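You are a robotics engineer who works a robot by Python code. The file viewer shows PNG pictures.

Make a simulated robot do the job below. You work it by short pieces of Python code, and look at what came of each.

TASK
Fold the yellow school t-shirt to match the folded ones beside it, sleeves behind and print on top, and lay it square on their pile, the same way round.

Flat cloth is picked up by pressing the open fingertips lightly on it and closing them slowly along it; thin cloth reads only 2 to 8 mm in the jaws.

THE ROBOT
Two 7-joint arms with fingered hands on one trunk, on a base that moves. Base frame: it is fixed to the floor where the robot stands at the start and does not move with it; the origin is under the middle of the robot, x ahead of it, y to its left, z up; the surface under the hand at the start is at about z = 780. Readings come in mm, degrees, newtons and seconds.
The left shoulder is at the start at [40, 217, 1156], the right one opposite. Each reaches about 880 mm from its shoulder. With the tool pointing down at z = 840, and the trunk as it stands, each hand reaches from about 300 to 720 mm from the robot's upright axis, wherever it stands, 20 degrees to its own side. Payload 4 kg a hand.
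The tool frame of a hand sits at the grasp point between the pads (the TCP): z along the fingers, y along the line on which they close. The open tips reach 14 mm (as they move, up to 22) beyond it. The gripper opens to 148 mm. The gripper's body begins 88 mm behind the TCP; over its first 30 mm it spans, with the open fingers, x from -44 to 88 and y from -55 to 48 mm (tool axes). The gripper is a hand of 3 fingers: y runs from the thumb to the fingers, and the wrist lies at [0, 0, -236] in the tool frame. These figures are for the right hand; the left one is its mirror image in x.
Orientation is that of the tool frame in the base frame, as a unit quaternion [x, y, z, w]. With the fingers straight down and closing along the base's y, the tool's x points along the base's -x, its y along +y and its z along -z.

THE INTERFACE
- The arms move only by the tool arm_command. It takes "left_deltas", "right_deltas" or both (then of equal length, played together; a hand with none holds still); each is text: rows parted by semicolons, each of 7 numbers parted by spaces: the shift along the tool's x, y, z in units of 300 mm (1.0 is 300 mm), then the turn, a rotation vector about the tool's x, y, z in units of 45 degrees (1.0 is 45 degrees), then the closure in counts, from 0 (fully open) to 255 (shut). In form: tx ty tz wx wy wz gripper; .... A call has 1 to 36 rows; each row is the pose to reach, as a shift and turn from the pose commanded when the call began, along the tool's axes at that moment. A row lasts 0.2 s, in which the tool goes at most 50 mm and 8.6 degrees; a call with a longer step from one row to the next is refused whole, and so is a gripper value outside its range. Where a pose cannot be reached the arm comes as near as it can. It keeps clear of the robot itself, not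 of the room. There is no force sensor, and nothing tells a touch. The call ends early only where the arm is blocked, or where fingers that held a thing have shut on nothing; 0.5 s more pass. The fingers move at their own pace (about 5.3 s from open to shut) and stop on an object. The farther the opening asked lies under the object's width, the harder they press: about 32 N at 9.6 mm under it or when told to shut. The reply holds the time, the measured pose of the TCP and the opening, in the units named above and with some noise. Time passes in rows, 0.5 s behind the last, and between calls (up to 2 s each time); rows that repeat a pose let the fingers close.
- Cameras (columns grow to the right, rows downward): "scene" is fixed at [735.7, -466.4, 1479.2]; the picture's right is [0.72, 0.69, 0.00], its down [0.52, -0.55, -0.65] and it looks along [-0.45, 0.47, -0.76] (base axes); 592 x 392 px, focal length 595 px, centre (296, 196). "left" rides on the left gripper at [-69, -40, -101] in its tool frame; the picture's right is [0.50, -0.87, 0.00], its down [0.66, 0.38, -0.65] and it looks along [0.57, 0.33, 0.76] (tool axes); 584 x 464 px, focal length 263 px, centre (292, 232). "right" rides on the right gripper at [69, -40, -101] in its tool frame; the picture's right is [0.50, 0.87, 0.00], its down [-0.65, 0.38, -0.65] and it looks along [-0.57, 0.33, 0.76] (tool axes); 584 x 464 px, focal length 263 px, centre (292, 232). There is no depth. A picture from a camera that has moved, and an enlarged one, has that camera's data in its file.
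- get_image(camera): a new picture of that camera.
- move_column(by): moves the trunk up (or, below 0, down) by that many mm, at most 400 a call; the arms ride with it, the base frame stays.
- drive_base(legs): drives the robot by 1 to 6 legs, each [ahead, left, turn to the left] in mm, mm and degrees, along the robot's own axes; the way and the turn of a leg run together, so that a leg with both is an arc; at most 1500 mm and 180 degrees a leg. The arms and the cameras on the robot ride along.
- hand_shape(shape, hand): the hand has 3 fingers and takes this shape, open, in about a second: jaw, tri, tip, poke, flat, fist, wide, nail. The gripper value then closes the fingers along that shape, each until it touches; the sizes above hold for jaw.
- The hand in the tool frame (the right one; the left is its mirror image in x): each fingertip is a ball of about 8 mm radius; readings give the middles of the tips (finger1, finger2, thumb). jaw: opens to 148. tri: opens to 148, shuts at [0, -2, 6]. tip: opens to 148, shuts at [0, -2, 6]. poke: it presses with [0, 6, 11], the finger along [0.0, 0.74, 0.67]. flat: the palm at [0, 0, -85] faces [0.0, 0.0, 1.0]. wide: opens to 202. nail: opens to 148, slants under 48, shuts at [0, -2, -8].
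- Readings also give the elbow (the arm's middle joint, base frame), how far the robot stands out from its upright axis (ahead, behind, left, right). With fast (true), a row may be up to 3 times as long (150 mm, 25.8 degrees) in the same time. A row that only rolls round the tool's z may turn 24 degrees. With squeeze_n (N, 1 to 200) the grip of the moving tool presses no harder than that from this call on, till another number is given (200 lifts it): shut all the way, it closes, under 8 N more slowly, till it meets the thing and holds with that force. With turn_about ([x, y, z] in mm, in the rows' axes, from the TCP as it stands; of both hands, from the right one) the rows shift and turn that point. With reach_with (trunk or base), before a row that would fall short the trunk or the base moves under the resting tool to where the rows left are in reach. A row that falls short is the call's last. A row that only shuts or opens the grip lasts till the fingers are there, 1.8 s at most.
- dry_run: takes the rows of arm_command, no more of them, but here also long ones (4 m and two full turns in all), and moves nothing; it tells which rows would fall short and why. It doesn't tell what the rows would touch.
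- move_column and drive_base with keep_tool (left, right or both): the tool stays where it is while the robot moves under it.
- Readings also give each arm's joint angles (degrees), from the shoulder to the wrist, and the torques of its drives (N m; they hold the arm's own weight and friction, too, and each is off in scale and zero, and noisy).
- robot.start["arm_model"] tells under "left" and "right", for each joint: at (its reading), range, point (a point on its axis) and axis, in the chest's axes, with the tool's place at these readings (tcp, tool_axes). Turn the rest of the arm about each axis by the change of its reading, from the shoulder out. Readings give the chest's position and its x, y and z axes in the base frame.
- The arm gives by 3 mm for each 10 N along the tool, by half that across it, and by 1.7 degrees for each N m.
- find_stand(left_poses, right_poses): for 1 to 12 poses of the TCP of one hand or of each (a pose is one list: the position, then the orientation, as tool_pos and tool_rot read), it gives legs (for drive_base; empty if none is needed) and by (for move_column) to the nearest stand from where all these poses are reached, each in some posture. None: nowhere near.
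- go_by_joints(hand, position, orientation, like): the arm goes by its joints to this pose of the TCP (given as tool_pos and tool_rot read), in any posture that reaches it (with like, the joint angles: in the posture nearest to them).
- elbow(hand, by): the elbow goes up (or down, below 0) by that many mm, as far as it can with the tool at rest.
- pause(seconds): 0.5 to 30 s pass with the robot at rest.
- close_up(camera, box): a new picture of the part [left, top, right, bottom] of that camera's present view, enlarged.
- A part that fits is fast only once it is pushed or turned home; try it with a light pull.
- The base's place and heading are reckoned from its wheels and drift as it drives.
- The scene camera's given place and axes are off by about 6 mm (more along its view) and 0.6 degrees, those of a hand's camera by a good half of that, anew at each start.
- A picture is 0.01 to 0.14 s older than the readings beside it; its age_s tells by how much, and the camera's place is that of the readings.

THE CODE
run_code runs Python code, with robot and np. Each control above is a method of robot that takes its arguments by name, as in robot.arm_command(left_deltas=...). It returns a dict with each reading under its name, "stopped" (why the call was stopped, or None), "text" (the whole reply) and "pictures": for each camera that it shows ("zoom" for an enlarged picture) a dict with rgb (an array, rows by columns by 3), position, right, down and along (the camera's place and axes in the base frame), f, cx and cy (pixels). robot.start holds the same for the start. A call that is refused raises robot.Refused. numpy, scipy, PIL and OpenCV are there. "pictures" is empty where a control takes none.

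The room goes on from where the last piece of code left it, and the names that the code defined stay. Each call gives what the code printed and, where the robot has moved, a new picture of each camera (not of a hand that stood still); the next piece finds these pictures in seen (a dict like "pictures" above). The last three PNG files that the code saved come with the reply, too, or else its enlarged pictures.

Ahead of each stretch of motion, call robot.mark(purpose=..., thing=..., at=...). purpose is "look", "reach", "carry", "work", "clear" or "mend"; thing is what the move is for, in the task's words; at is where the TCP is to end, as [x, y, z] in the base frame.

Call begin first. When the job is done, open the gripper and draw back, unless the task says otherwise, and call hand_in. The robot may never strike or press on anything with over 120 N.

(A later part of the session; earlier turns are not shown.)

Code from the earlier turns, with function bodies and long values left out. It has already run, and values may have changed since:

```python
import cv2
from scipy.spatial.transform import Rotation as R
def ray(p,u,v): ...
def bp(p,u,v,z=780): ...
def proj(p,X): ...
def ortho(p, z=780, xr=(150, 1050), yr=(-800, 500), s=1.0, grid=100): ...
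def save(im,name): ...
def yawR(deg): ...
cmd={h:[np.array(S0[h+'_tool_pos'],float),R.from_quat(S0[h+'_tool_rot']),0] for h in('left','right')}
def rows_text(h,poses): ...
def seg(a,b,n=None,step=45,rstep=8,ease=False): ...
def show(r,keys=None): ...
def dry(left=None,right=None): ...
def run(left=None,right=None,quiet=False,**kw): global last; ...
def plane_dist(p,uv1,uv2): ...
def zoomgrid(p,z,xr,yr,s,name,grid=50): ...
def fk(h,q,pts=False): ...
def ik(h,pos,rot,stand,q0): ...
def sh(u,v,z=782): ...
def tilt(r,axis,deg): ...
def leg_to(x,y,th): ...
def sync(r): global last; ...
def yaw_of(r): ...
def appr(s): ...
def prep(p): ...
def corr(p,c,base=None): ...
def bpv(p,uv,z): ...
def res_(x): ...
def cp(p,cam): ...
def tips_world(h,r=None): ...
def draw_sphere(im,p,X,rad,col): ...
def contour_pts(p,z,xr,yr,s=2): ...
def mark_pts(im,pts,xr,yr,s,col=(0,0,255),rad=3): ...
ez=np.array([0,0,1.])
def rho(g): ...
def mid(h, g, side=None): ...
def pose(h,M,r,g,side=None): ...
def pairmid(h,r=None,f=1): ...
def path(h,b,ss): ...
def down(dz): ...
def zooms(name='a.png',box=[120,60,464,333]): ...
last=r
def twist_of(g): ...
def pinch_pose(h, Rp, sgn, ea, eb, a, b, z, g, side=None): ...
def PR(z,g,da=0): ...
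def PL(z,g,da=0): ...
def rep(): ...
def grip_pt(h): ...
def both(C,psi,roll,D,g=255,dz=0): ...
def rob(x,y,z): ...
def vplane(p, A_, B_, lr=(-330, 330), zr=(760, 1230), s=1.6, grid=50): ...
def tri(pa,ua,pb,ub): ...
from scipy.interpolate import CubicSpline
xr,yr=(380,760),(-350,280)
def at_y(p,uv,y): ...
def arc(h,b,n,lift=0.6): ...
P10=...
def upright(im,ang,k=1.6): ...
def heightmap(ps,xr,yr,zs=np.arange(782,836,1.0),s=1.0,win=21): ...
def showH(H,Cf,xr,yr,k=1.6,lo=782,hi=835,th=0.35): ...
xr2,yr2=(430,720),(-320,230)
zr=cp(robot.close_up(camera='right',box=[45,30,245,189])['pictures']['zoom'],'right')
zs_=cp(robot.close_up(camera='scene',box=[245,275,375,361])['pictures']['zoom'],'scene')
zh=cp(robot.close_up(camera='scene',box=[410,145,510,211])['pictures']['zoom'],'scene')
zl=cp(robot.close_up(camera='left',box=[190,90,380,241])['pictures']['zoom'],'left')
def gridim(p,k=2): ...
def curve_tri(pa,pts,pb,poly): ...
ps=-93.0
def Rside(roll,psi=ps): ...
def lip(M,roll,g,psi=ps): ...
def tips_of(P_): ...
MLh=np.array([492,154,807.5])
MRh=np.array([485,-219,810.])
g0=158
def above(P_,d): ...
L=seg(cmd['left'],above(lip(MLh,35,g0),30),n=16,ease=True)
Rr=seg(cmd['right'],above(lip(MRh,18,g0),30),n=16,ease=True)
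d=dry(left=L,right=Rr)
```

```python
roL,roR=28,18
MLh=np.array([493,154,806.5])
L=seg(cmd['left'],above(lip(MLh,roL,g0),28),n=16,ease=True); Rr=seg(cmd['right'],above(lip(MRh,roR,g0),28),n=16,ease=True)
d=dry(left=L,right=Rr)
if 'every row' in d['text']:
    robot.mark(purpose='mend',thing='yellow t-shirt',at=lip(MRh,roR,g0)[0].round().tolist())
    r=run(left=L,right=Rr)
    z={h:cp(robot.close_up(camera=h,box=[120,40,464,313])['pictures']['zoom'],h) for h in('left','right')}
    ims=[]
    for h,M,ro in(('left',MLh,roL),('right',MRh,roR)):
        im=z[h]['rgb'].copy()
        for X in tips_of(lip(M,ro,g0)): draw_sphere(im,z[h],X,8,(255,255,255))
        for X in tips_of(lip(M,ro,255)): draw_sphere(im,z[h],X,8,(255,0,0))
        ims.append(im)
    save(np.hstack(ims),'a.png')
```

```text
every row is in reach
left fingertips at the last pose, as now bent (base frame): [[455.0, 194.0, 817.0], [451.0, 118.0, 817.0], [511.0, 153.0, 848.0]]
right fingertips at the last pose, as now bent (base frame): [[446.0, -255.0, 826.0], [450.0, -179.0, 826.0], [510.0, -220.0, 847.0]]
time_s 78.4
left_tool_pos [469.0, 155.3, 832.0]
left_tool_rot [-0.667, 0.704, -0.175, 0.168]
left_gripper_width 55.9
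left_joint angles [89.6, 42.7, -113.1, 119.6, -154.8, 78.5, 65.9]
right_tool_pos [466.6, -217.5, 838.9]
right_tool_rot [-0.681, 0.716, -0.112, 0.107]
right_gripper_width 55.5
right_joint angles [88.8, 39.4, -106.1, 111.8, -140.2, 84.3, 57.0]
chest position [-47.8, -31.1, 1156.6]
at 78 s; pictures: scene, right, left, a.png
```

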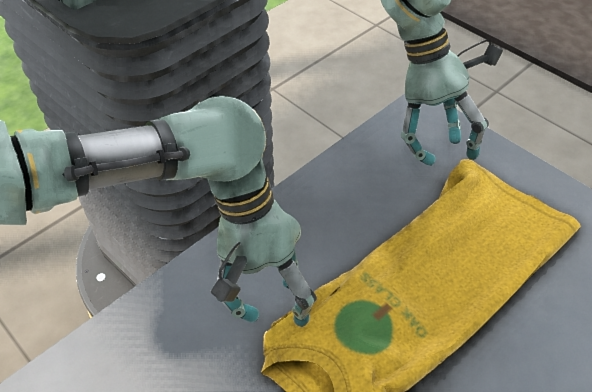

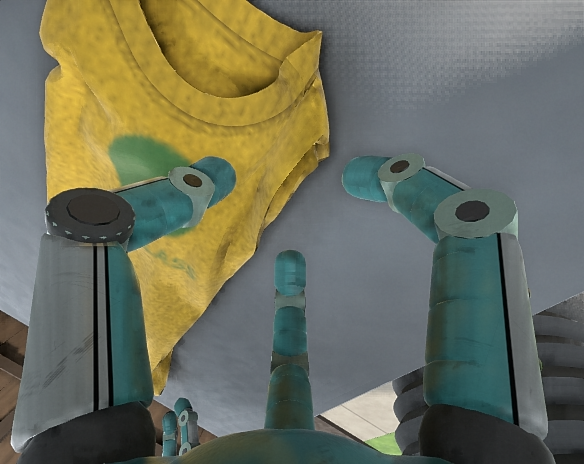

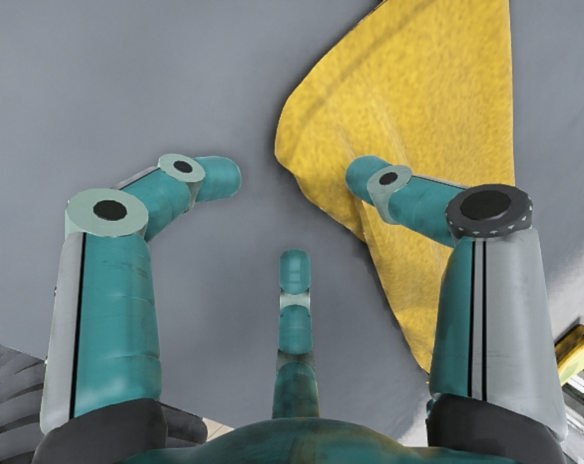

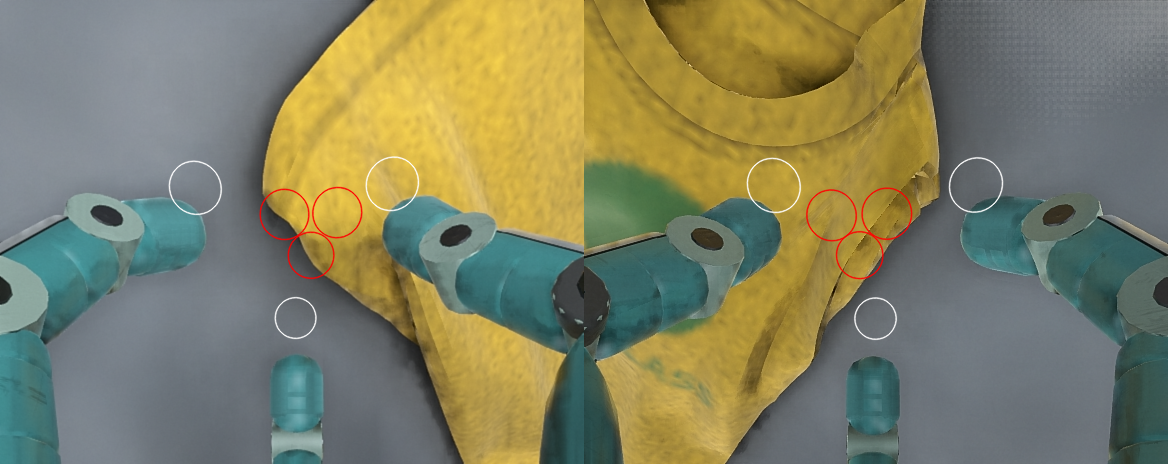

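```python
L=[above(lip(MLh,roL,g0),d_) for d_ in(24,16,8,3,0)]; Rr=[above(lip(MRh,roR,g0),d_) for d_ in(24,16,8,3,0)]
for g in np.linspace(g0,255,14)[1:]:
    L.append(lip(MLh,roL,g)); Rr.append(lip(MRh,roR,g))
L.append(L[-1]); Rr.append(Rr[-1])
r=run(left=L,right=Rr); show(r,['tips']); rep()
z=zooms(box=[170,100,414,294])
a=robot.close_up(camera='scene',box=[215,270,365,370])['pictures']['zoom']; b=robot.close_up(camera='scene',box=[395,120,545,220])['pictures']['zoom']
save(np.hstack([a['rgb'],b['rgb']]),'b.png')
```

```text
time_s 83.6
left_tool_pos [487.6, 155.0, 810.4]
left_tool_rot [-0.668, 0.703, -0.175, 0.168]
left_gripper_width 17.1
left_joint angles [87.7, 40.9, -113.8, 114.1, -154.2, 74.3, 65.9]
right_tool_pos [481.2, -218.8, 814.2]
right_tool_rot [-0.68, 0.717, -0.112, 0.107]
right_gripper_width 17.1
right_joint angles [86.8, 38.0, -107.4, 107.1, -140.0, 80.3, 56.7]
chest position [-47.7, -31.0, 1155.5]
left_fingertips [[-4.8, 5.5, 0.7], [4.9, 4.0, 0.2], [0.4, -10.2, 2.2]]
right_fingertips [[3.7, 5.8, 0.6], [-4.5, 3.4, 1.3], [0.1, -10.7, 2.9]]
left cmd [487.87 154.27 810.57] meas [487.6, 155.0, 810.4] 
 [[483.33 160.03 807.2 ]
 [483.92 150.28 808.33]
 [497.6  154.09 813.26]]
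right cmd [ 480.66 -218.77  814.9 ] meas [481.2, -218.8, 814.2] 
 [[ 475.67 -222.21  811.85]
 [ 478.6  -214.15  811.93]
 [ 492.25 -219.48  814.71]]
at 84 s; pictures: scene, right, left, a.png, b.png
```

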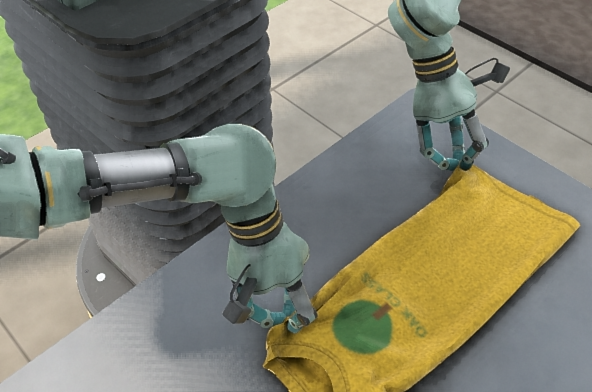

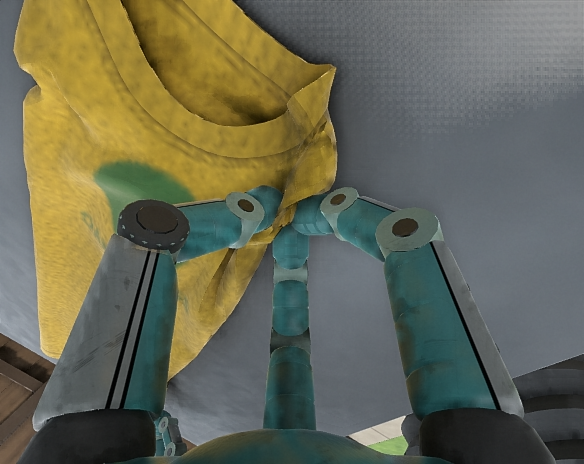

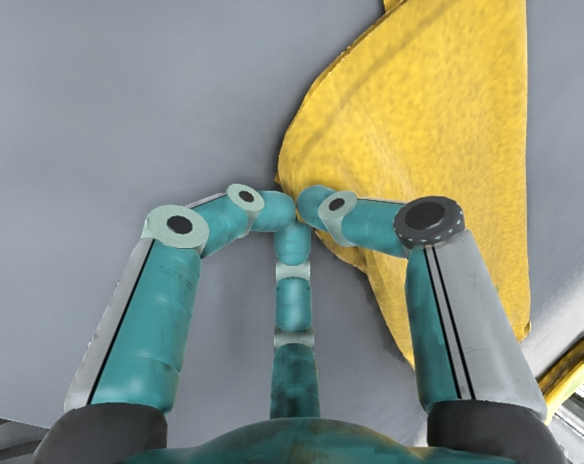

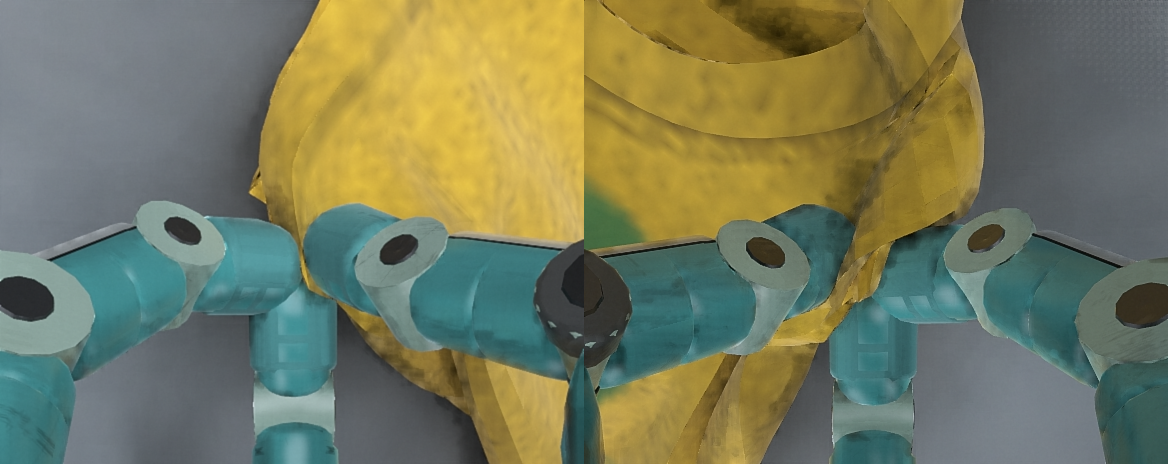

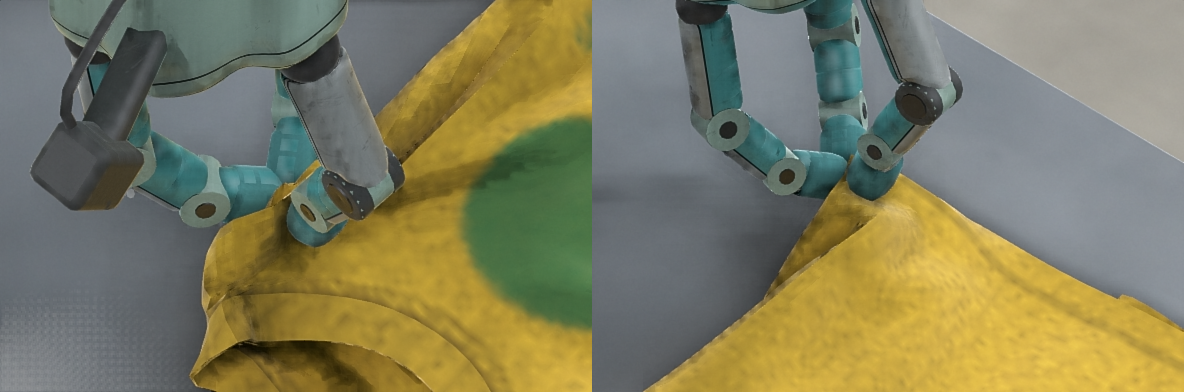

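```python
G0={h:grip_pt(h) for h in cmd}; C0=(G0['left']+G0['right'])/2; d0=G0['right']-G0['left']
psi0=np.degrees(np.arctan2(d0[1],d0[0])); D0=np.linalg.norm(d0[:2]); dz0=d0[2]; print(C0,psi0,D0,dz0)
Rrel={h:R.from_euler('z',-psi0,degrees=True)*cmd[h][1] for h in cmd}
def spl(wp,N,k=0.6):
    wp=np.array(wp,float); t=np.r_[0,np.cumsum(np.linalg.norm(np.diff(wp[:,:2],axis=0),axis=1))]; cs=CubicSpline(t,wp)
    u=np.arange(1,N+1)/N; s_=k*u+(1-k)*(0.5-0.5*np.cos(np.pi*u)); return cs(t[-1]*s_),s_
W,ss=spl([[C0[0],C0[2]],[494,840],[520,880],[560,920],[615,958]],18,0.4)
Dn=D0+20
A=[both([w[0],C0[1],w[1]],psi0+(-93-psi0)*s_,0,D0+20*min(1,s_*2.5),dz=dz0*(1-s_)) for w,s_ in zip(W,ss)]
d=dry(left=[a[0] for a in A],right=[a[1] for a in A])
if 'every row' in d['text']:
    robot.mark(purpose='mend',thing='yellow t-shirt',at=A[-1][1][0].round().tolist())
    r=run(left=[a[0] for a in A],right=[a[1] for a in A]); show(r,['tips'])
    z=zooms(box=[100,100,484,405])
```

```text
[485.82 -32.33 809.06] -91.20685997423926 373.09020116731733 4.0574110889511985
every row is in reach
left fingertips at the last pose, as now bent (base frame): [[620.0, 170.0, 958.0], [620.0, 160.0, 959.0], [633.0, 164.0, 965.0]]
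right fingertips at the last pose, as now bent (base frame): [[598.0, -232.0, 958.0], [601.0, -223.0, 959.0], [616.0, -229.0, 961.0]]
time_s 87.7
left_tool_pos [623.6, 164.4, 961.4]
left_tool_rot [-0.659, 0.712, -0.18, 0.164]
left_gripper_width 17.1
left_joint angles [101.6, 34.1, -106.8, 85.1, -121.9, 72.5, 32.1]
right_tool_pos [604.0, -228.4, 960.9]
right_tool_rot [-0.668, 0.728, -0.114, 0.107]
right_gripper_width 17.1
right_joint angles [100.0, 29.1, -102.2, 77.5, -120.1, 87.6, 28.5]
chest position [-46.8, -31.0, 1155.6]
left_fingertips [[-4.8, 5.5, 0.7], [4.9, 4.0, 0.2], [0.4, -10.2, 2.2]]
right_fingertips [[3.7, 5.8, 0.6], [-4.5, 3.4, 1.3], [0.1, -10.7, 2.9]]
at 88 s; pictures: scene, right, left, a.png
```

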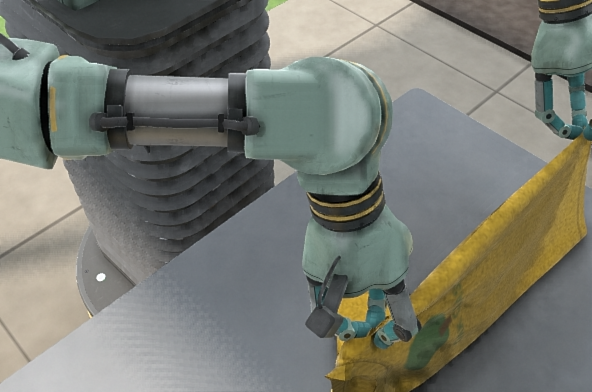

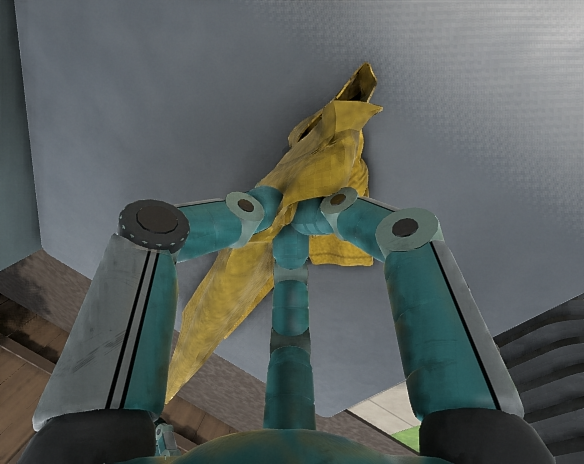

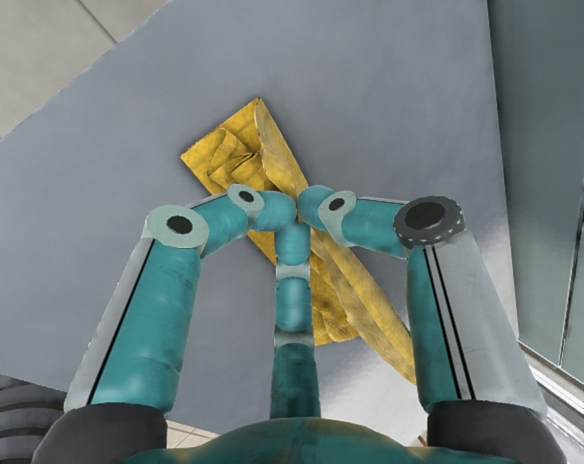

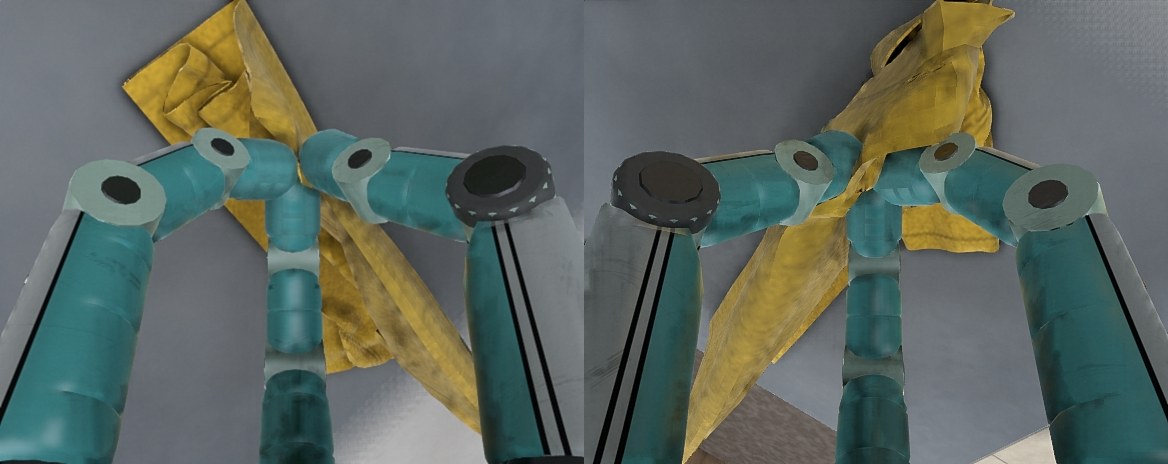

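```python
P11={k:cp(robot.get_image(camera=k)['pictures'][k],k) for k in('left','right','scene')}
a=cp(robot.close_up(camera='left',box=[165,85,340,250])['pictures']['zoom'],'left')
b=cp(robot.close_up(camera='left',box=[280,215,440,390])['pictures']['zoom'],'left')
c=cp(robot.close_up(camera='right',box=[270,50,420,290])['pictures']['zoom'],'right')
d=cp(robot.close_up(camera='right',box=[150,220,320,410])['pictures']['zoom'],'right')
save(np.hstack([a['rgb'],b['rgb']]),'a.png'); save(np.hstack([c['rgb'],d['rgb']]),'b.png')
save(np.vstack([ortho(P11[k],789,xr,yr,1.4,50) for k in('left','right')]),'c.png')
```

```text
at 89 s; pictures: a.png, b.png, c.png
```

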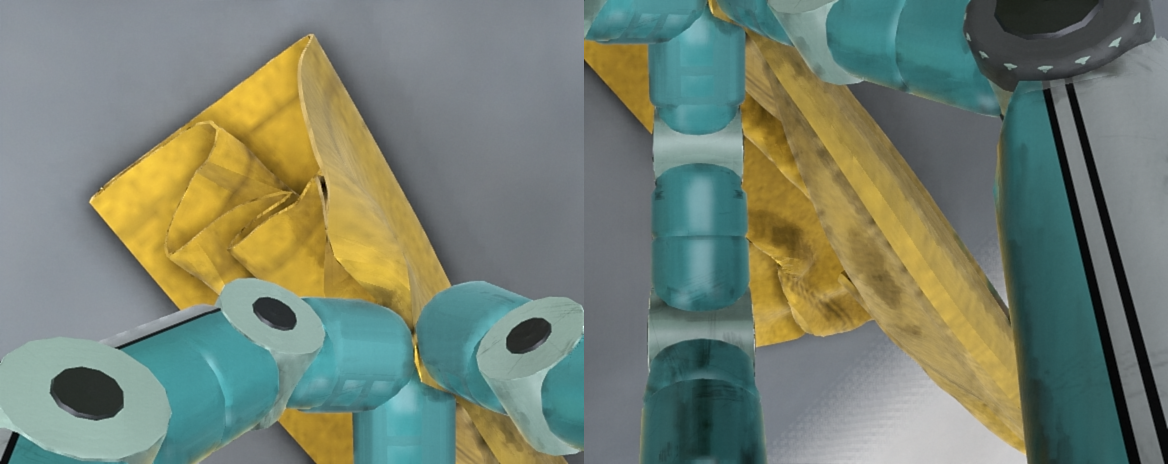

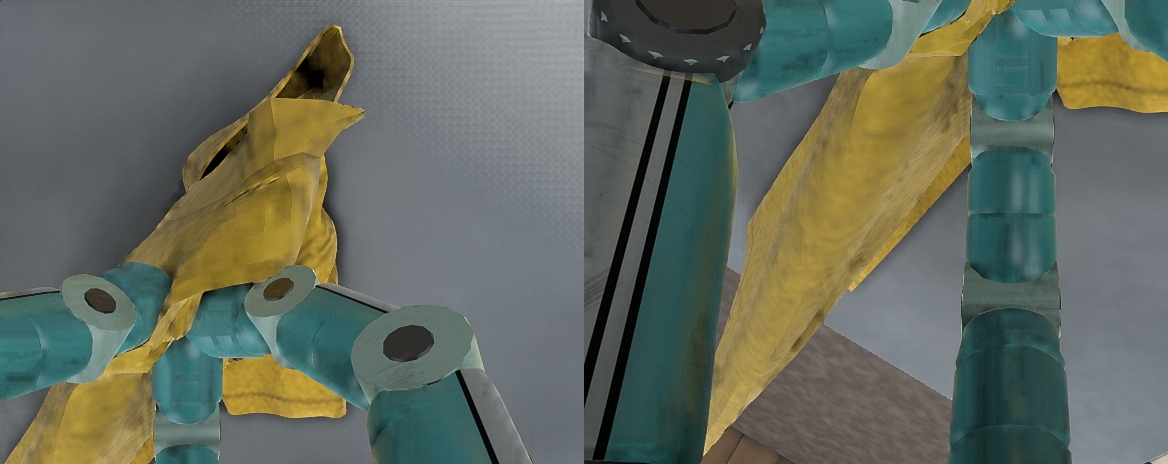

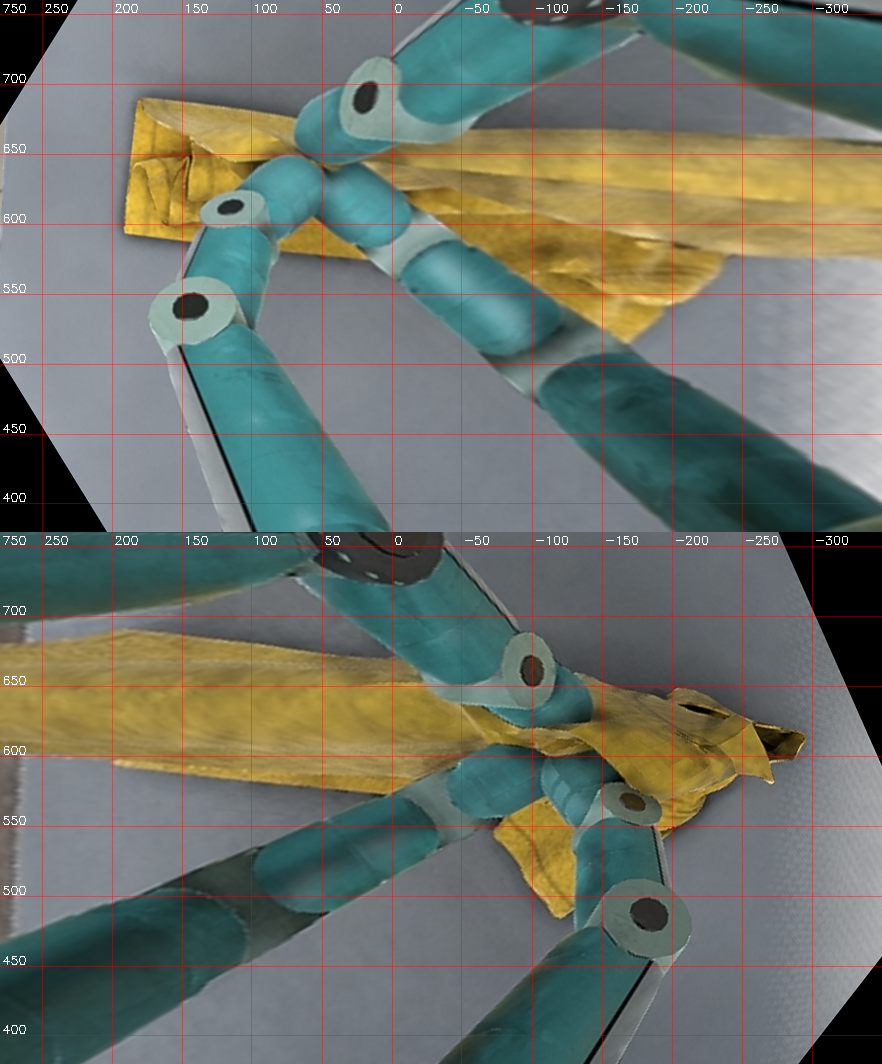

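```python
Cy=C0[1]
Rrel0=dict(Rrel)
def both2(C,psi,D,rl,rr,g=255,dz=0):
    Rz=R.from_euler('z',psi,degrees=True); out=[]
    for h,s_,ro in(('left',-1,rl),('right',1,rr)):
        r_=Rz*R.from_euler('x',ro,degrees=True)*Rrel0[h]
        out.append([np.array(C,float)+Rz.apply([s_*D/2,0,s_*dz/2])-r_.apply([0,0,4]),r_,g])
    return out
W,ss=spl([[615,958],[622,925],[613,892],[590,864],[555,840],[515,820],[484,808],[472,805]],24,0.6)
A=[both2([w[0],Cy,w[1]],-93+1.2*s_,Dn,0,12*s_) for w,s_ in zip(W,ss)]
d=dry(left=[a[0] for a in A],right=[a[1] for a in A])
if 'every row' in d['text']:
    robot.mark(purpose='mend',thing='yellow t-shirt',at=A[-1][1][0].round().tolist())
    r=run(left=[a[0] for a in A],right=[a[1] for a in A]); show(r,['tips'])
    P12={k:cp(robot.get_image(camera=k)['pictures'][k],k) for k in('left','right','scene')}
    c=robot.close_up(camera='scene',box=[230,140,592,392])['pictures']['zoom']
    save(cv2.resize(c['rgb'],None,fx=1.6,fy=1.6,interpolation=cv2.INTER_CUBIC),'a.png')
    save(ortho(P12['scene'],798,xr,yr,1.6,50),'b.png')
```

```text
every row is in reach
left fingertips at the last pose, as now bent (base frame): [[473.0, 170.0, 805.0], [473.0, 160.0, 806.0], [486.0, 164.0, 811.0]]
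right fingertips at the last pose, as now bent (base frame): [[460.0, -232.0, 804.0], [462.0, -223.0, 805.0], [476.0, -229.0, 810.0]]
time_s 94.3
left_tool_pos [476.6, 164.4, 808.1]
left_tool_rot [-0.664, 0.708, -0.176, 0.165]
left_gripper_width 17.1
left_joint angles [87.3, 43.2, -114.2, 116.2, -155.2, 73.7, 65.6]
right_tool_pos [464.6, -228.4, 807.9]
right_tool_rot [-0.66, 0.705, -0.187, 0.178]
right_gripper_width 17.1
right_joint angles [83.2, 41.9, -109.9, 118.9, -163.1, 83.8, 70.5]
chest position [-47.9, -31.1, 1155.6]
left_fingertips [[-4.8, 5.5, 0.7], [4.9, 4.0, 0.2], [0.4, -10.2, 2.2]]
right_fingertips [[4.1, 4.9, 1.1], [-5.5, 3.9, 0.0], [0.1, -10.7, 2.9]]
at 95 s; pictures: scene, right, left, a.png, b.png
```

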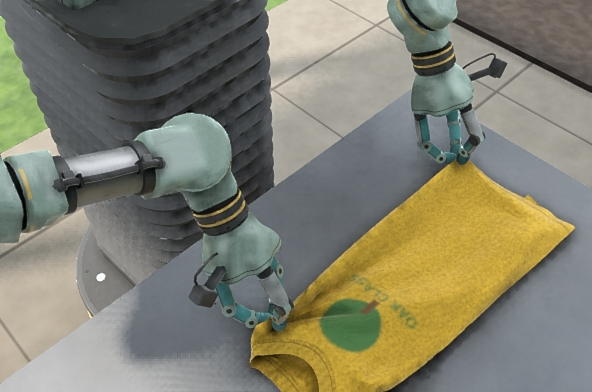

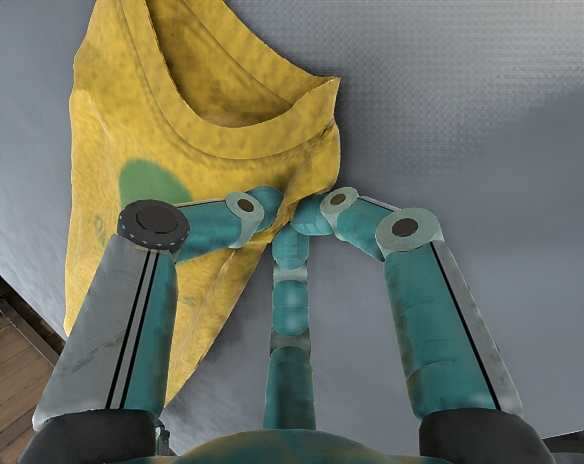

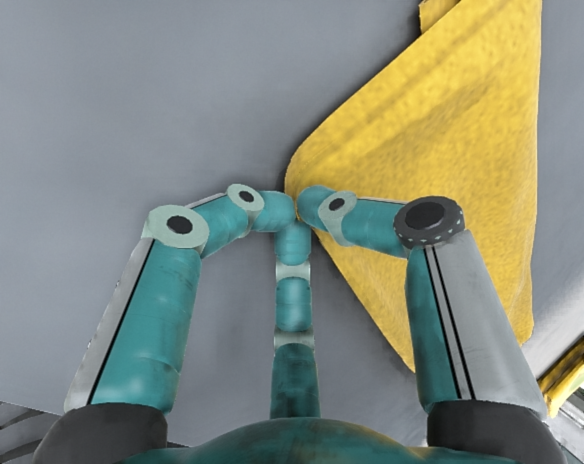

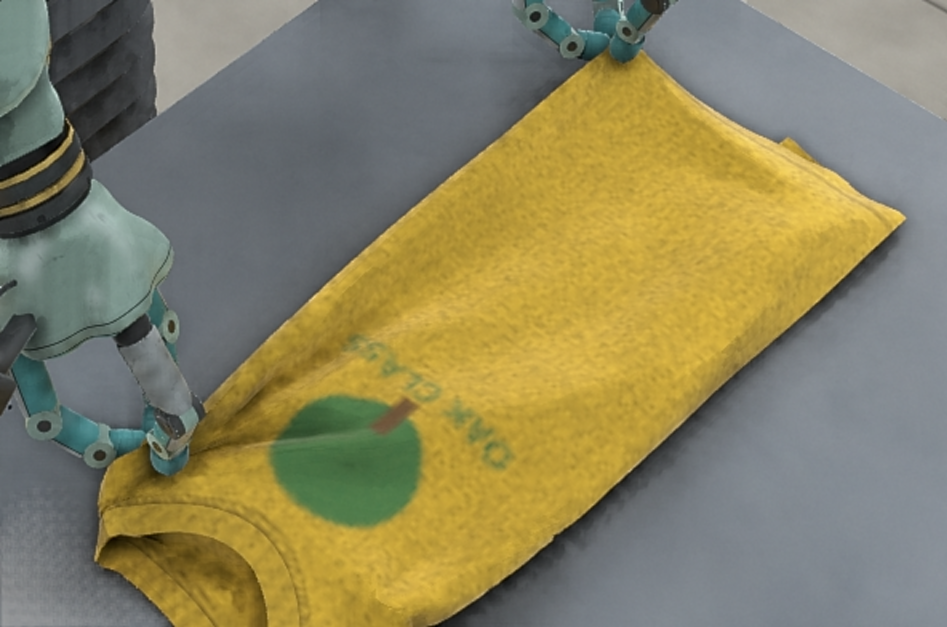

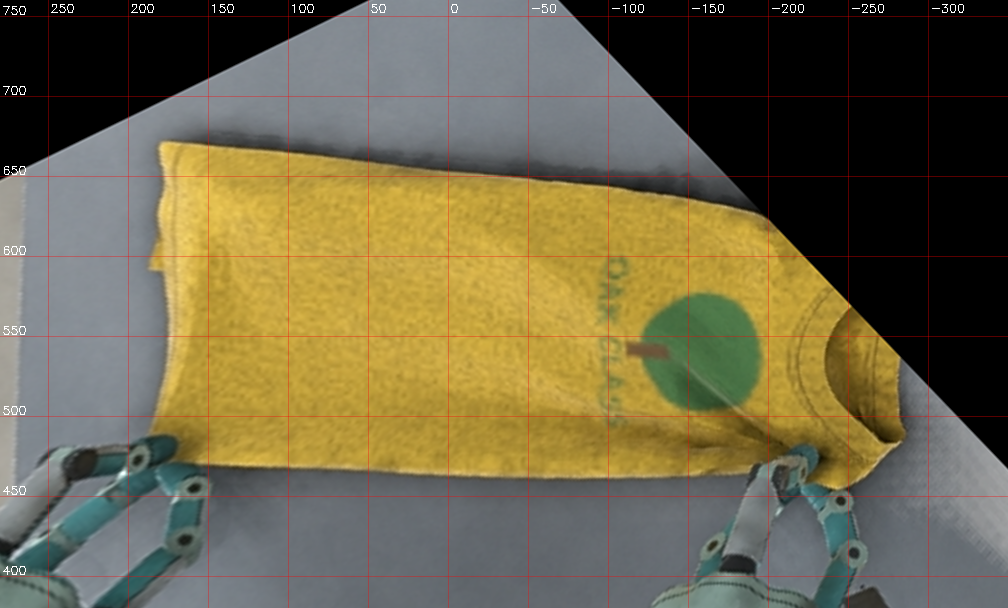

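```python
A=[both2([470,Cy,802],-92.2,Dn,0,11),both2([467,Cy,800],-92.6,Dn,0,10),both2([465,Cy,798.5],-92.9,Dn,-1,9)]
for i,g in enumerate([246,237,228,219,210,203]):
    A.append(both2([465-0.5*i,Cy,798.5+0.5*(i+1)],-92.9,Dn,-1,9,g))
for x_,z_,ro in[(457,801,-3),(449,801,-5),(440,802,-7),(432,804,-9),(426,810,-11),(423,822,-13),(423,838,-15)]:
    A.append(both2([x_,Cy,z_],-92.9,Dn,ro,10+ro,203))
print([tips_of(a[1])[:,2].min() for a in A])
d=dry(left=[a[0] for a in A],right=[a[1] for a in A])
if 'every row' in d['text']:
    robot.mark(purpose='clear',thing='yellow t-shirt',at=A[-1][1][0].round().tolist())
    r=run(left=[a[0] for a in A],right=[a[1] for a in A]); show(r,['tips'])
    P13={k:cp(robot.get_image(camera=k)['pictures'][k],k) for k in('left','right','scene')}
    c=robot.close_up(camera='scene',box=[230,140,592,392])['pictures']['zoom']
    save(cv2.resize(c['rgb'],None,fx=1.6,fy=1.6,interpolation=cv2.INTER_CUBIC),'a.png')
    save(ortho(P13['scene'],798,xr,yr,1.6,50),'b.png')
    H,Cf=heightmap([P13['scene'],P13['left'],P13['right']],xr2,yr2)
    save(showH(H,Cf,xr2,yr2,2),'c.png')
```

```text
[np.float64(798.0), np.float64(796.0), np.float64(794.0), np.float64(795.0), np.float64(795.0), np.float64(795.0), np.float64(795.0), np.float64(794.0), np.float64(794.0), np.float64(794.0), np.float64(795.0), np.float64(796.0), np.float64(798.0), np.float64(805.0), np.float64(817.0), np.float64(833.0)]
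every row is in reach
left fingertips at the last pose, as now bent (base frame): [[428.0, 170.0, 840.0], [428.0, 160.0, 840.0], [443.0, 163.0, 842.0]]
right fingertips at the last pose, as now bent (base frame): [[408.0, -232.0, 839.0], [409.0, -223.0, 840.0], [424.0, -229.0, 841.0]]
time_s 99.6
left_tool_pos [432.0, 164.0, 842.1]
left_tool_rot [-0.675, 0.729, -0.086, 0.075]
left_gripper_width 28.1
left_joint angles [95.2, 43.4, -113.7, 117.1, -131.6, 78.0, 53.2]
right_tool_pos [412.4, -227.9, 841.0]
right_tool_rot [-0.673, 0.731, -0.083, 0.074]
right_gripper_width 28.1
right_joint angles [90.6, 42.7, -107.8, 120.0, -137.6, 87.6, 60.5]
chest position [-47.9, -31.0, 1156.0]
left_fingertips [[-19.6, 11.5, 5.8], [19.6, 11.4, 5.8], [0.4, -23.3, 5.5]]
right_fingertips [[19.1, 11.1, 6.3], [-20.5, 11.1, 6.4], [0.1, -23.1, 6.0]]
at 100 s; pictures: scene, right, left, a.png, b.png, c.png
```

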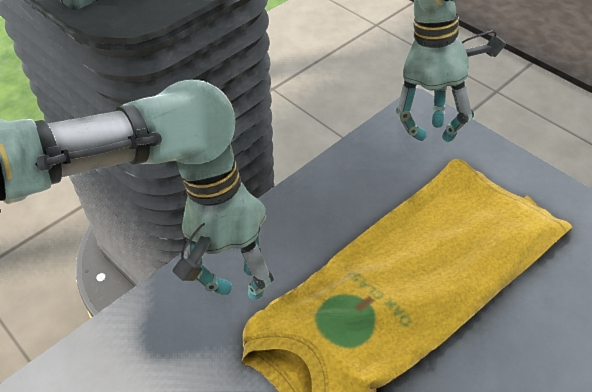

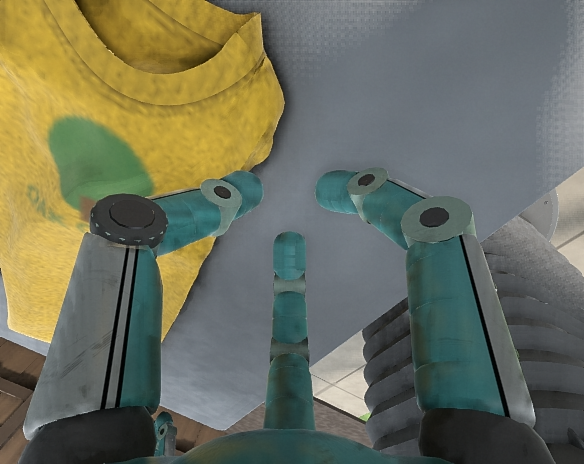

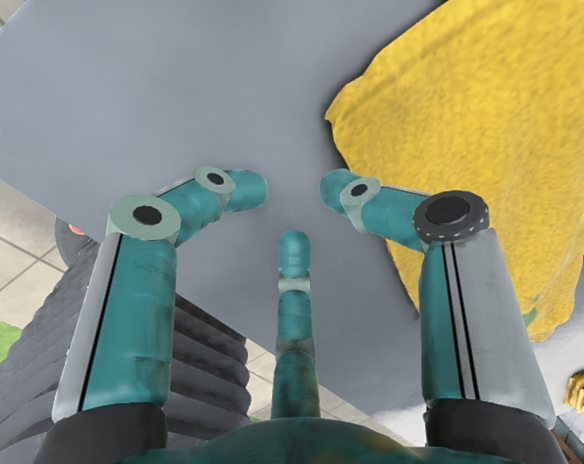

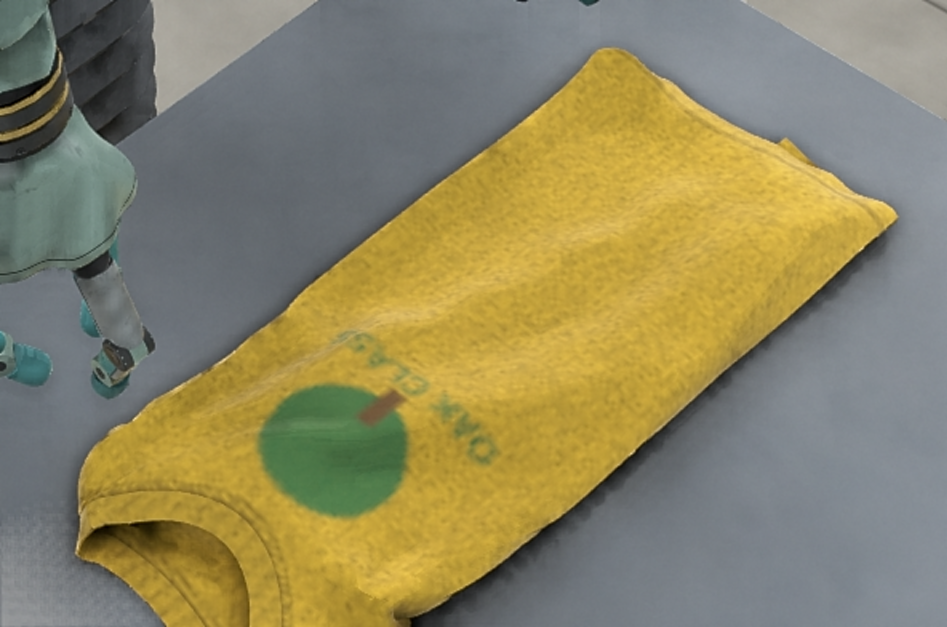

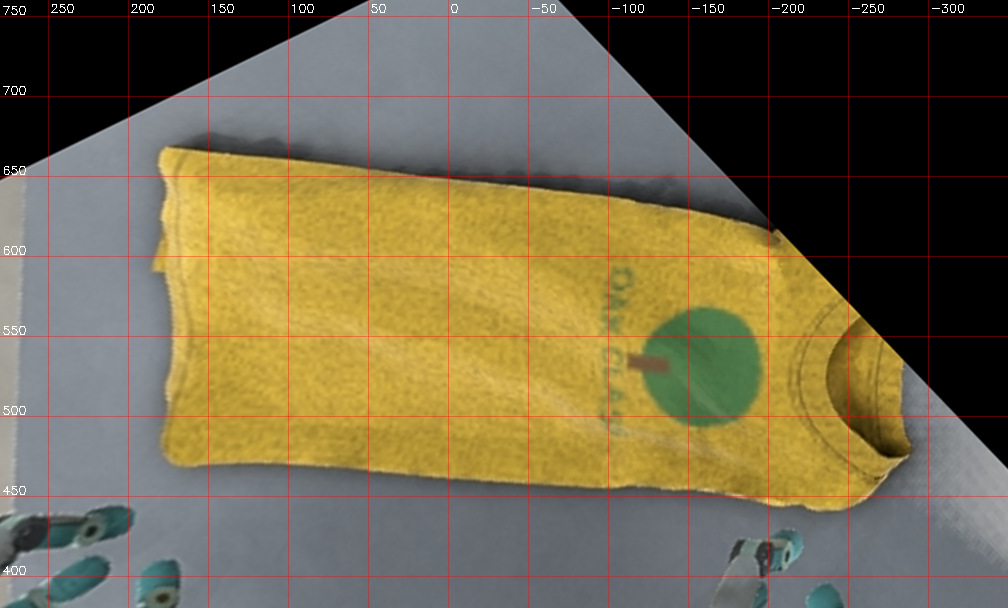

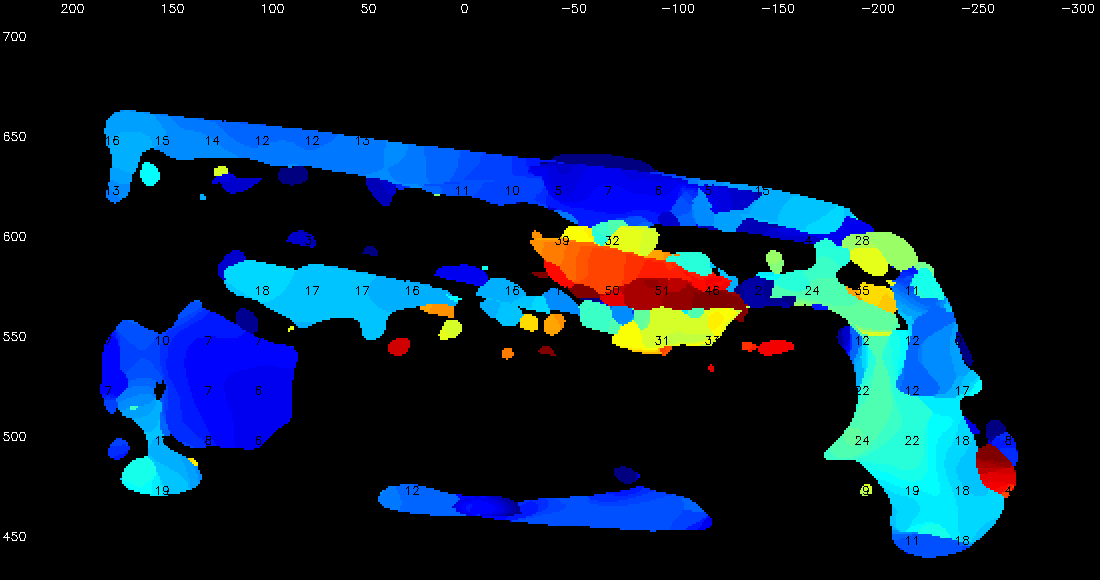

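```python
def Rhold(tw,lean,yaw=0):
    # thumb to -y; tw: tips tilt to +x; lean: wrist to +y
    return R.from_euler('z',yaw,degrees=True)*R.from_euler('x',-lean,degrees=True)*R.from_euler('y',-tw,degrees=True)*yawR(0)
print(Rhold(30,45).apply([0,0,-236]))
def shoulders(x,y,th,z=1156):
    Rb=R.from_euler('z',th,degrees=True); return [Rb.apply([48,s_*217,0])+[x,y,z] for s_ in(1,-1)]
best=[]
for th in range(-40,1,4):
  for yb in range(-760,-440,20):
    for zt in(1156,1100):
      sl_,sr_=shoulders(3,yb,th,zt)
      for tw in(20,25,30,35,40,45):
        dm=0
        for (y_,z_,ll,lr) in((-870,1050,45,10),(-750,950,45,15),(-628,845,40,20)):
            dm=max(dm,np.linalg.norm(np.array([811,y_,z_])+Rhold(tw,ll).apply([0,0,-236])-sl_),np.linalg.norm(np.array([683,y_,z_])+Rhold(tw,lr).apply([0,0,-236])-sr_))
        if dm<634: best.append((tw,round(dm),th,yb,zt)); break
print(sorted(best)[:14])
SB=-5.5
ea=np.array([np.cos(np.radians(SB)),np.sin(np.radians(SB)),0]); eb=np.array([-ea[1],ea[0],0])
Cm=np.array([550,-42,0.]); a0,b0=Cm@ea,Cm@eb
def twist_of(g): 
    sp=1.732*max(rho(g),10.5); return np.degrees(np.arcsin(min(0.5,np.interp(sp,[50,95],[25,16])/sp)))
Rp2=tilt(yawR(-30+SB),eb,-20)
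def PLf(z,g,da=0): return pinch_pose('left',Rp2,+1,ea,eb,a0+66+da,b0,z,g,side=1)
def PRn(z,g,da=0):
    r_=R.from_euler('z',twist_of(g),degrees=True)*Rp2; q=max(rho(g),10.5)
    f=r_.apply([.866*q,.5*q,6]); m=r_.apply(mid('right',g,1))
    return [ea*(a0-70+da-f@ea)+eb*(b0-m@eb)+ez*(z-m[2]),r_,g]
for g in(90,140,190,255): print(g,round(twist_of(g)),tips_of(PLf(792,g)).tolist(),tips_of(PRn(792,g)).tolist())
def emu(P_,st):
    bx,by,th=last['robot x, y, heading']; Rd=R.from_euler('z',th-st[2],degrees=True)
    return [Rd.apply(P_[0]-[st[0],st[1],0])+[bx,by,0],Rd*P_[1],P_[2]]
cur=last['robot x, y, heading']
for st in(cur,(0,-30,-20),(0,-60,-22)):
    print(st)
    gs=[90,120,150,190,255]
    L=[PLf(850,90)]+[PLf(790,g) for g in gs]; Rr=[PRn(850,90)]+[PRn(790,g) for g in gs]
    try: dry(left=[emu(p,st) for p in L],right=[emu(p,st) for p in Rr])
    except Exception as e: print(e)
```

```text
[-118.    144.52  144.52]
[(40, 627, -20, -620, 1100), (40, 629, -28, -560, 1100), (40, 630, -24, -580, 1100), (40, 630, -20, -600, 1156), (40, 630, -16, -640, 1100), (40, 630, -12, -680, 1100), (40, 631, -24, -600, 1100), (40, 632, -12, -660, 1156), (40, 633, -28, -540, 1156), (40, 633, -16, -660, 1100), (40, 633, -16, -640, 1156), (40, 634, -32, -520, 1100), (40, 634, -24, -580, 1156), (45, 622, -32, -540, 1100)]
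90 10 [[604.0, 0.0, 792.0], [686.0, -42.0, 821.0], [611.0, -96.0, 792.0]] [[485.0, 12.0, 792.0], [566.0, -31.0, 821.0], [492.0, -84.0, 792.0]]
140 17 [[598.0, -12.0, 792.0], [662.0, -36.0, 813.0], [612.0, -82.0, 792.0]] [[484.0, -1.0, 792.0], [547.0, -25.0, 813.0], [498.0, -71.0, 792.0]]
190 30 [[595.0, -26.0, 792.0], [638.0, -32.0, 806.0], [614.0, -68.0, 792.0]] [[482.0, -15.0, 792.0], [526.0, -21.0, 806.0], [501.0, -57.0, 792.0]]
255 30 [[607.0, -40.0, 792.0], [625.0, -42.0, 797.0], [615.0, -56.0, 792.0]] [[481.0, -27.0, 792.0], [498.0, -30.0, 797.0], [489.0, -44.0, 792.0]]
[-56.2, -30.6, -0.6]
every row is in reach
left fingertips at the last pose, as now bent (base frame): [[636.0, -37.0, 799.0], [598.0, -32.0, 788.0], [615.0, -68.0, 788.0]]
right fingertips at the last pose, as now bent (base frame): [[473.0, -20.0, 787.0], [510.0, -25.0, 799.0], [488.0, -56.0, 787.0]]
(0, -30, -20)
every row is in reach
left fingertips at the last pose, as now bent (base frame): [[546.0, 174.0, 800.0], [509.0, 166.0, 788.0], [536.0, 137.0, 788.0]]
right fingertips at the last pose, as now bent (base frame): [[386.0, 135.0, 787.0], [423.0, 143.0, 799.0], [413.0, 107.0, 787.0]]
(0, -60, -22)
every row is in reach
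left fingertips at the last pose, as now bent (base frame): [[527.0, 223.0, 800.0], [490.0, 213.0, 788.0], [519.0, 186.0, 788.0]]
right fingertips at the last pose, as now bent (base frame): [[369.0, 179.0, 787.0], [405.0, 188.0, 799.0], [397.0, 151.0, 787.0]]
at 100 s; pictures: scene
```

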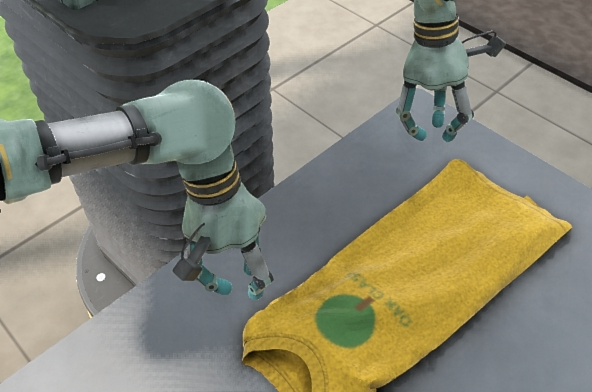

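```python
Rp2=tilt(yawR(-30+SB),eb,-25)
g2=90
def via(h,b,n,bump=25):
    out=seg(cmd[h],b,n=n,ease=True)
    for i,p in enumerate(out): p[0]=p[0]+ez*bump*np.sin(np.pi*(i+1)/n)
    return out
L=via('left',PLf(832,g2),24); Rr=via('right',PRn(832,g2),24)
print(min(tips_of(p)[:,2].min() for p in L),min(tips_of(p)[:,2].min() for p in Rr))
st=(*last['robot x, y, heading'],1156)
q={h:np.array(last[h+'_joint angles']) for h in cmd}
def segdist(a,b,c,d_):
    t=np.linspace(0,1,25)[:,None]; A_=a+(b-a)*t; B_=c+(d_-c)*t; return np.linalg.norm(A_[:,None]-B_[None],axis=2).min()
for l_,r_ in list(zip(L,Rr))[7::4]+[(PLf(790,255),PRn(790,255))]:
    q['left'],e1,PL_=ik('left',l_[0],l_[1],st,q['left']); q['right'],e2,PR_=ik('right',r_[0],r_[1],st,q['right'])
    print(q['left'].round(),q['right'].round(),round(e1+e2,1),'Lfore-Rhand',round(segdist(PL_[1],PL_[2],PR_[2],r_[0])),'hand-hand',round(segdist(PL_[2],l_[0],PR_[2],r_[0])))
d=dry(left=L,right=Rr)
```

```text
832.0 832.0
[  99.   30. -116.  104. -125.   77.   26.] [  87.   38.  -99.  115. -138.   92.   85.] 0.0 Lfore-Rhand 295 hand-hand 294
[ 100.   18. -119.   91. -120.   74.   -2.] [  82.   31.  -91.  110. -145.   97.  111.] 0.0 Lfore-Rhand 201 hand-hand 200
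[  99.    7. -121.   76. -116.   70.  -33.] [  77.   23.  -86.  104. -154.  102.  136.] 0.0 Lfore-Rhand 124 hand-hand 124
[  95.   -0. -121.   61. -112.   67.  -59.] [  74.   16.  -83.   98. -162.  106.  154.] 0.0 Lfore-Rhand 97 hand-hand 104
[  93.   -3. -121.   54. -111.   65.  -69.] [  72.   14.  -83.   94. -164.  105.  161.] 0.0 Lfore-Rhand 84 hand-hand 109
[  87.  -11. -125.   44. -114.   71.  -52.] [  66.   19.  -84.   98. -159.   91.  148.] 0.0 Lfore-Rhand 88 hand-hand 118
every row is in reach
left fingertips at the last pose, as now bent (base frame): [[654.0, -44.0, 853.0], [621.0, -27.0, 839.0], [625.0, -66.0, 839.0]]
right fingertips at the last pose, as now bent (base frame): [[503.0, -16.0, 838.0], [535.0, -33.0, 853.0], [505.0, -55.0, 838.0]]
at 100 s; pictures: scene
```

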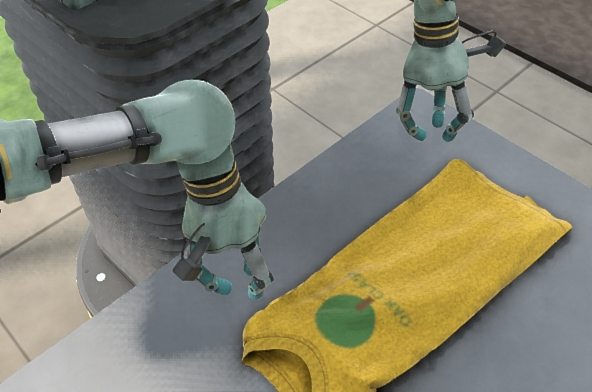

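```python
def PLf(z,g,da=0):
    r_=R.from_euler('z',-twist_of(g),degrees=True)*Rp2; q=max(rho(g),10.5)
    f=r_.apply([.866*q,.5*q,6]); m=r_.apply(mid('left',g,1))
    return [ea*(a0+66+da-f@ea)+eb*(b0-m@eb)+ez*(z-m[2]),r_,g]
for g in(90,140,190,255): print(g,round(twist_of(g)),tips_of(PLf(792,g)).tolist(),tips_of(PRn(792,g)).tolist())
L=via('left',PLf(832,g2),26); Rr=via('right',PRn(832,g2),26)
q={h:np.array(last[h+'_joint angles']) for h in cmd}
for l_,r_ in list(zip(L,Rr))[9::4]+[(PLf(790,g),PRn(790,g)) for g in(90,190,255)]:
    q['left'],e1,PL_=ik('left',l_[0],l_[1],st,q['left']); q['right'],e2,PR_=ik('right',r_[0],r_[1],st,q['right'])
    print(q['left'].round(),q['right'].round(),round(e1+e2,1),'Lfore-Rhand',round(segdist(PL_[1],PL_[2],PR_[2],r_[0])),'hand-hand',round(segdist(PL_[2],l_[0]-l_[1].apply([0,0,88]),PR_[2],r_[0])),'camL-R',round(segdist(*[l_[0]+l_[1].apply([-69,-40,-101])]*2,PR_[2],r_[0])))
d=dry(left=L+[PLf(790,g) for g in(90,140,190,255)],right=Rr+[PRn(790,g) for g in(90,140,190,255)])
```

```text
90 10 [[620.0, -1.0, 792.0], [681.0, -67.0, 827.0], [595.0, -94.0, 792.0]] [[485.0, 12.0, 792.0], [564.0, -31.0, 827.0], [492.0, -84.0, 792.0]]
140 17 [[619.0, -14.0, 792.0], [657.0, -69.0, 818.0], [592.0, -80.0, 792.0]] [[484.0, -1.0, 792.0], [545.0, -25.0, 818.0], [498.0, -71.0, 792.0]]
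190 30 [[618.0, -28.0, 792.0], [634.0, -68.0, 809.0], [591.0, -66.0, 792.0]] [[482.0, -15.0, 792.0], [525.0, -21.0, 809.0], [501.0, -57.0, 792.0]]
255 30 [[616.0, -40.0, 792.0], [623.0, -56.0, 799.0], [606.0, -55.0, 792.0]] [[481.0, -27.0, 792.0], [498.0, -30.0, 799.0], [489.0, -44.0, 792.0]]
[ 100.   27. -118.  103. -125.   73.   15.] [  85.   36.  -96.  114. -140.   93.   93.] 0.0 Lfore-Rhand 271 hand-hand 267 camL-R 308
[ 101.   18. -120.   91. -120.   67.  -15.] [  81.   29.  -90.  109. -147.   98.  117.] 0.0 Lfore-Rhand 189 hand-hand 180 camL-R 204
[  99.    9. -121.   77. -114.   61.  -48.] [  77.   22.  -85.  103. -155.  103.  140.] 0.0 Lfore-Rhand 127 hand-hand 118 camL-R 145
[  95.    3. -120.   64. -108.   58.  -76.] [  74.   16.  -83.   97. -162.  106.  154.] 0.0 Lfore-Rhand 107 hand-hand 104 camL-R 147
[  93.    1. -119.   57. -106.   57.  -87.] [  72.   14.  -83.   94. -164.  105.  161.] 0.0 Lfore-Rhand 100 hand-hand 109 camL-R 155
[  88.   -1. -120.   53. -107.   54.  -87.] [  70.   13.  -86.   92. -164.   99.  164.] 0.0 Lfore-Rhand 100 hand-hand 109 camL-R 155
[  87.    5. -116.   59. -102.   49. -110.] [  69.   18.  -86.   95. -156.   87.  149.] 0.0 Lfore-Rhand 131 hand-hand 106 camL-R 119
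[  86.    6. -116.   58. -102.   49. -110.] [  68.   19.  -87.   98. -157.   89.  151.] 0.0 Lfore-Rhand 145 hand-hand 120 camL-R 128
every row is in reach
left fingertips at the last pose, as now bent (base frame): [[632.0, -63.0, 802.0], [618.0, -28.0, 787.0], [596.0, -60.0, 787.0]]
right fingertips at the last pose, as now bent (base frame): [[473.0, -20.0, 787.0], [509.0, -25.0, 801.0], [489.0, -56.0, 787.0]]
at 100 s; pictures: scene
```

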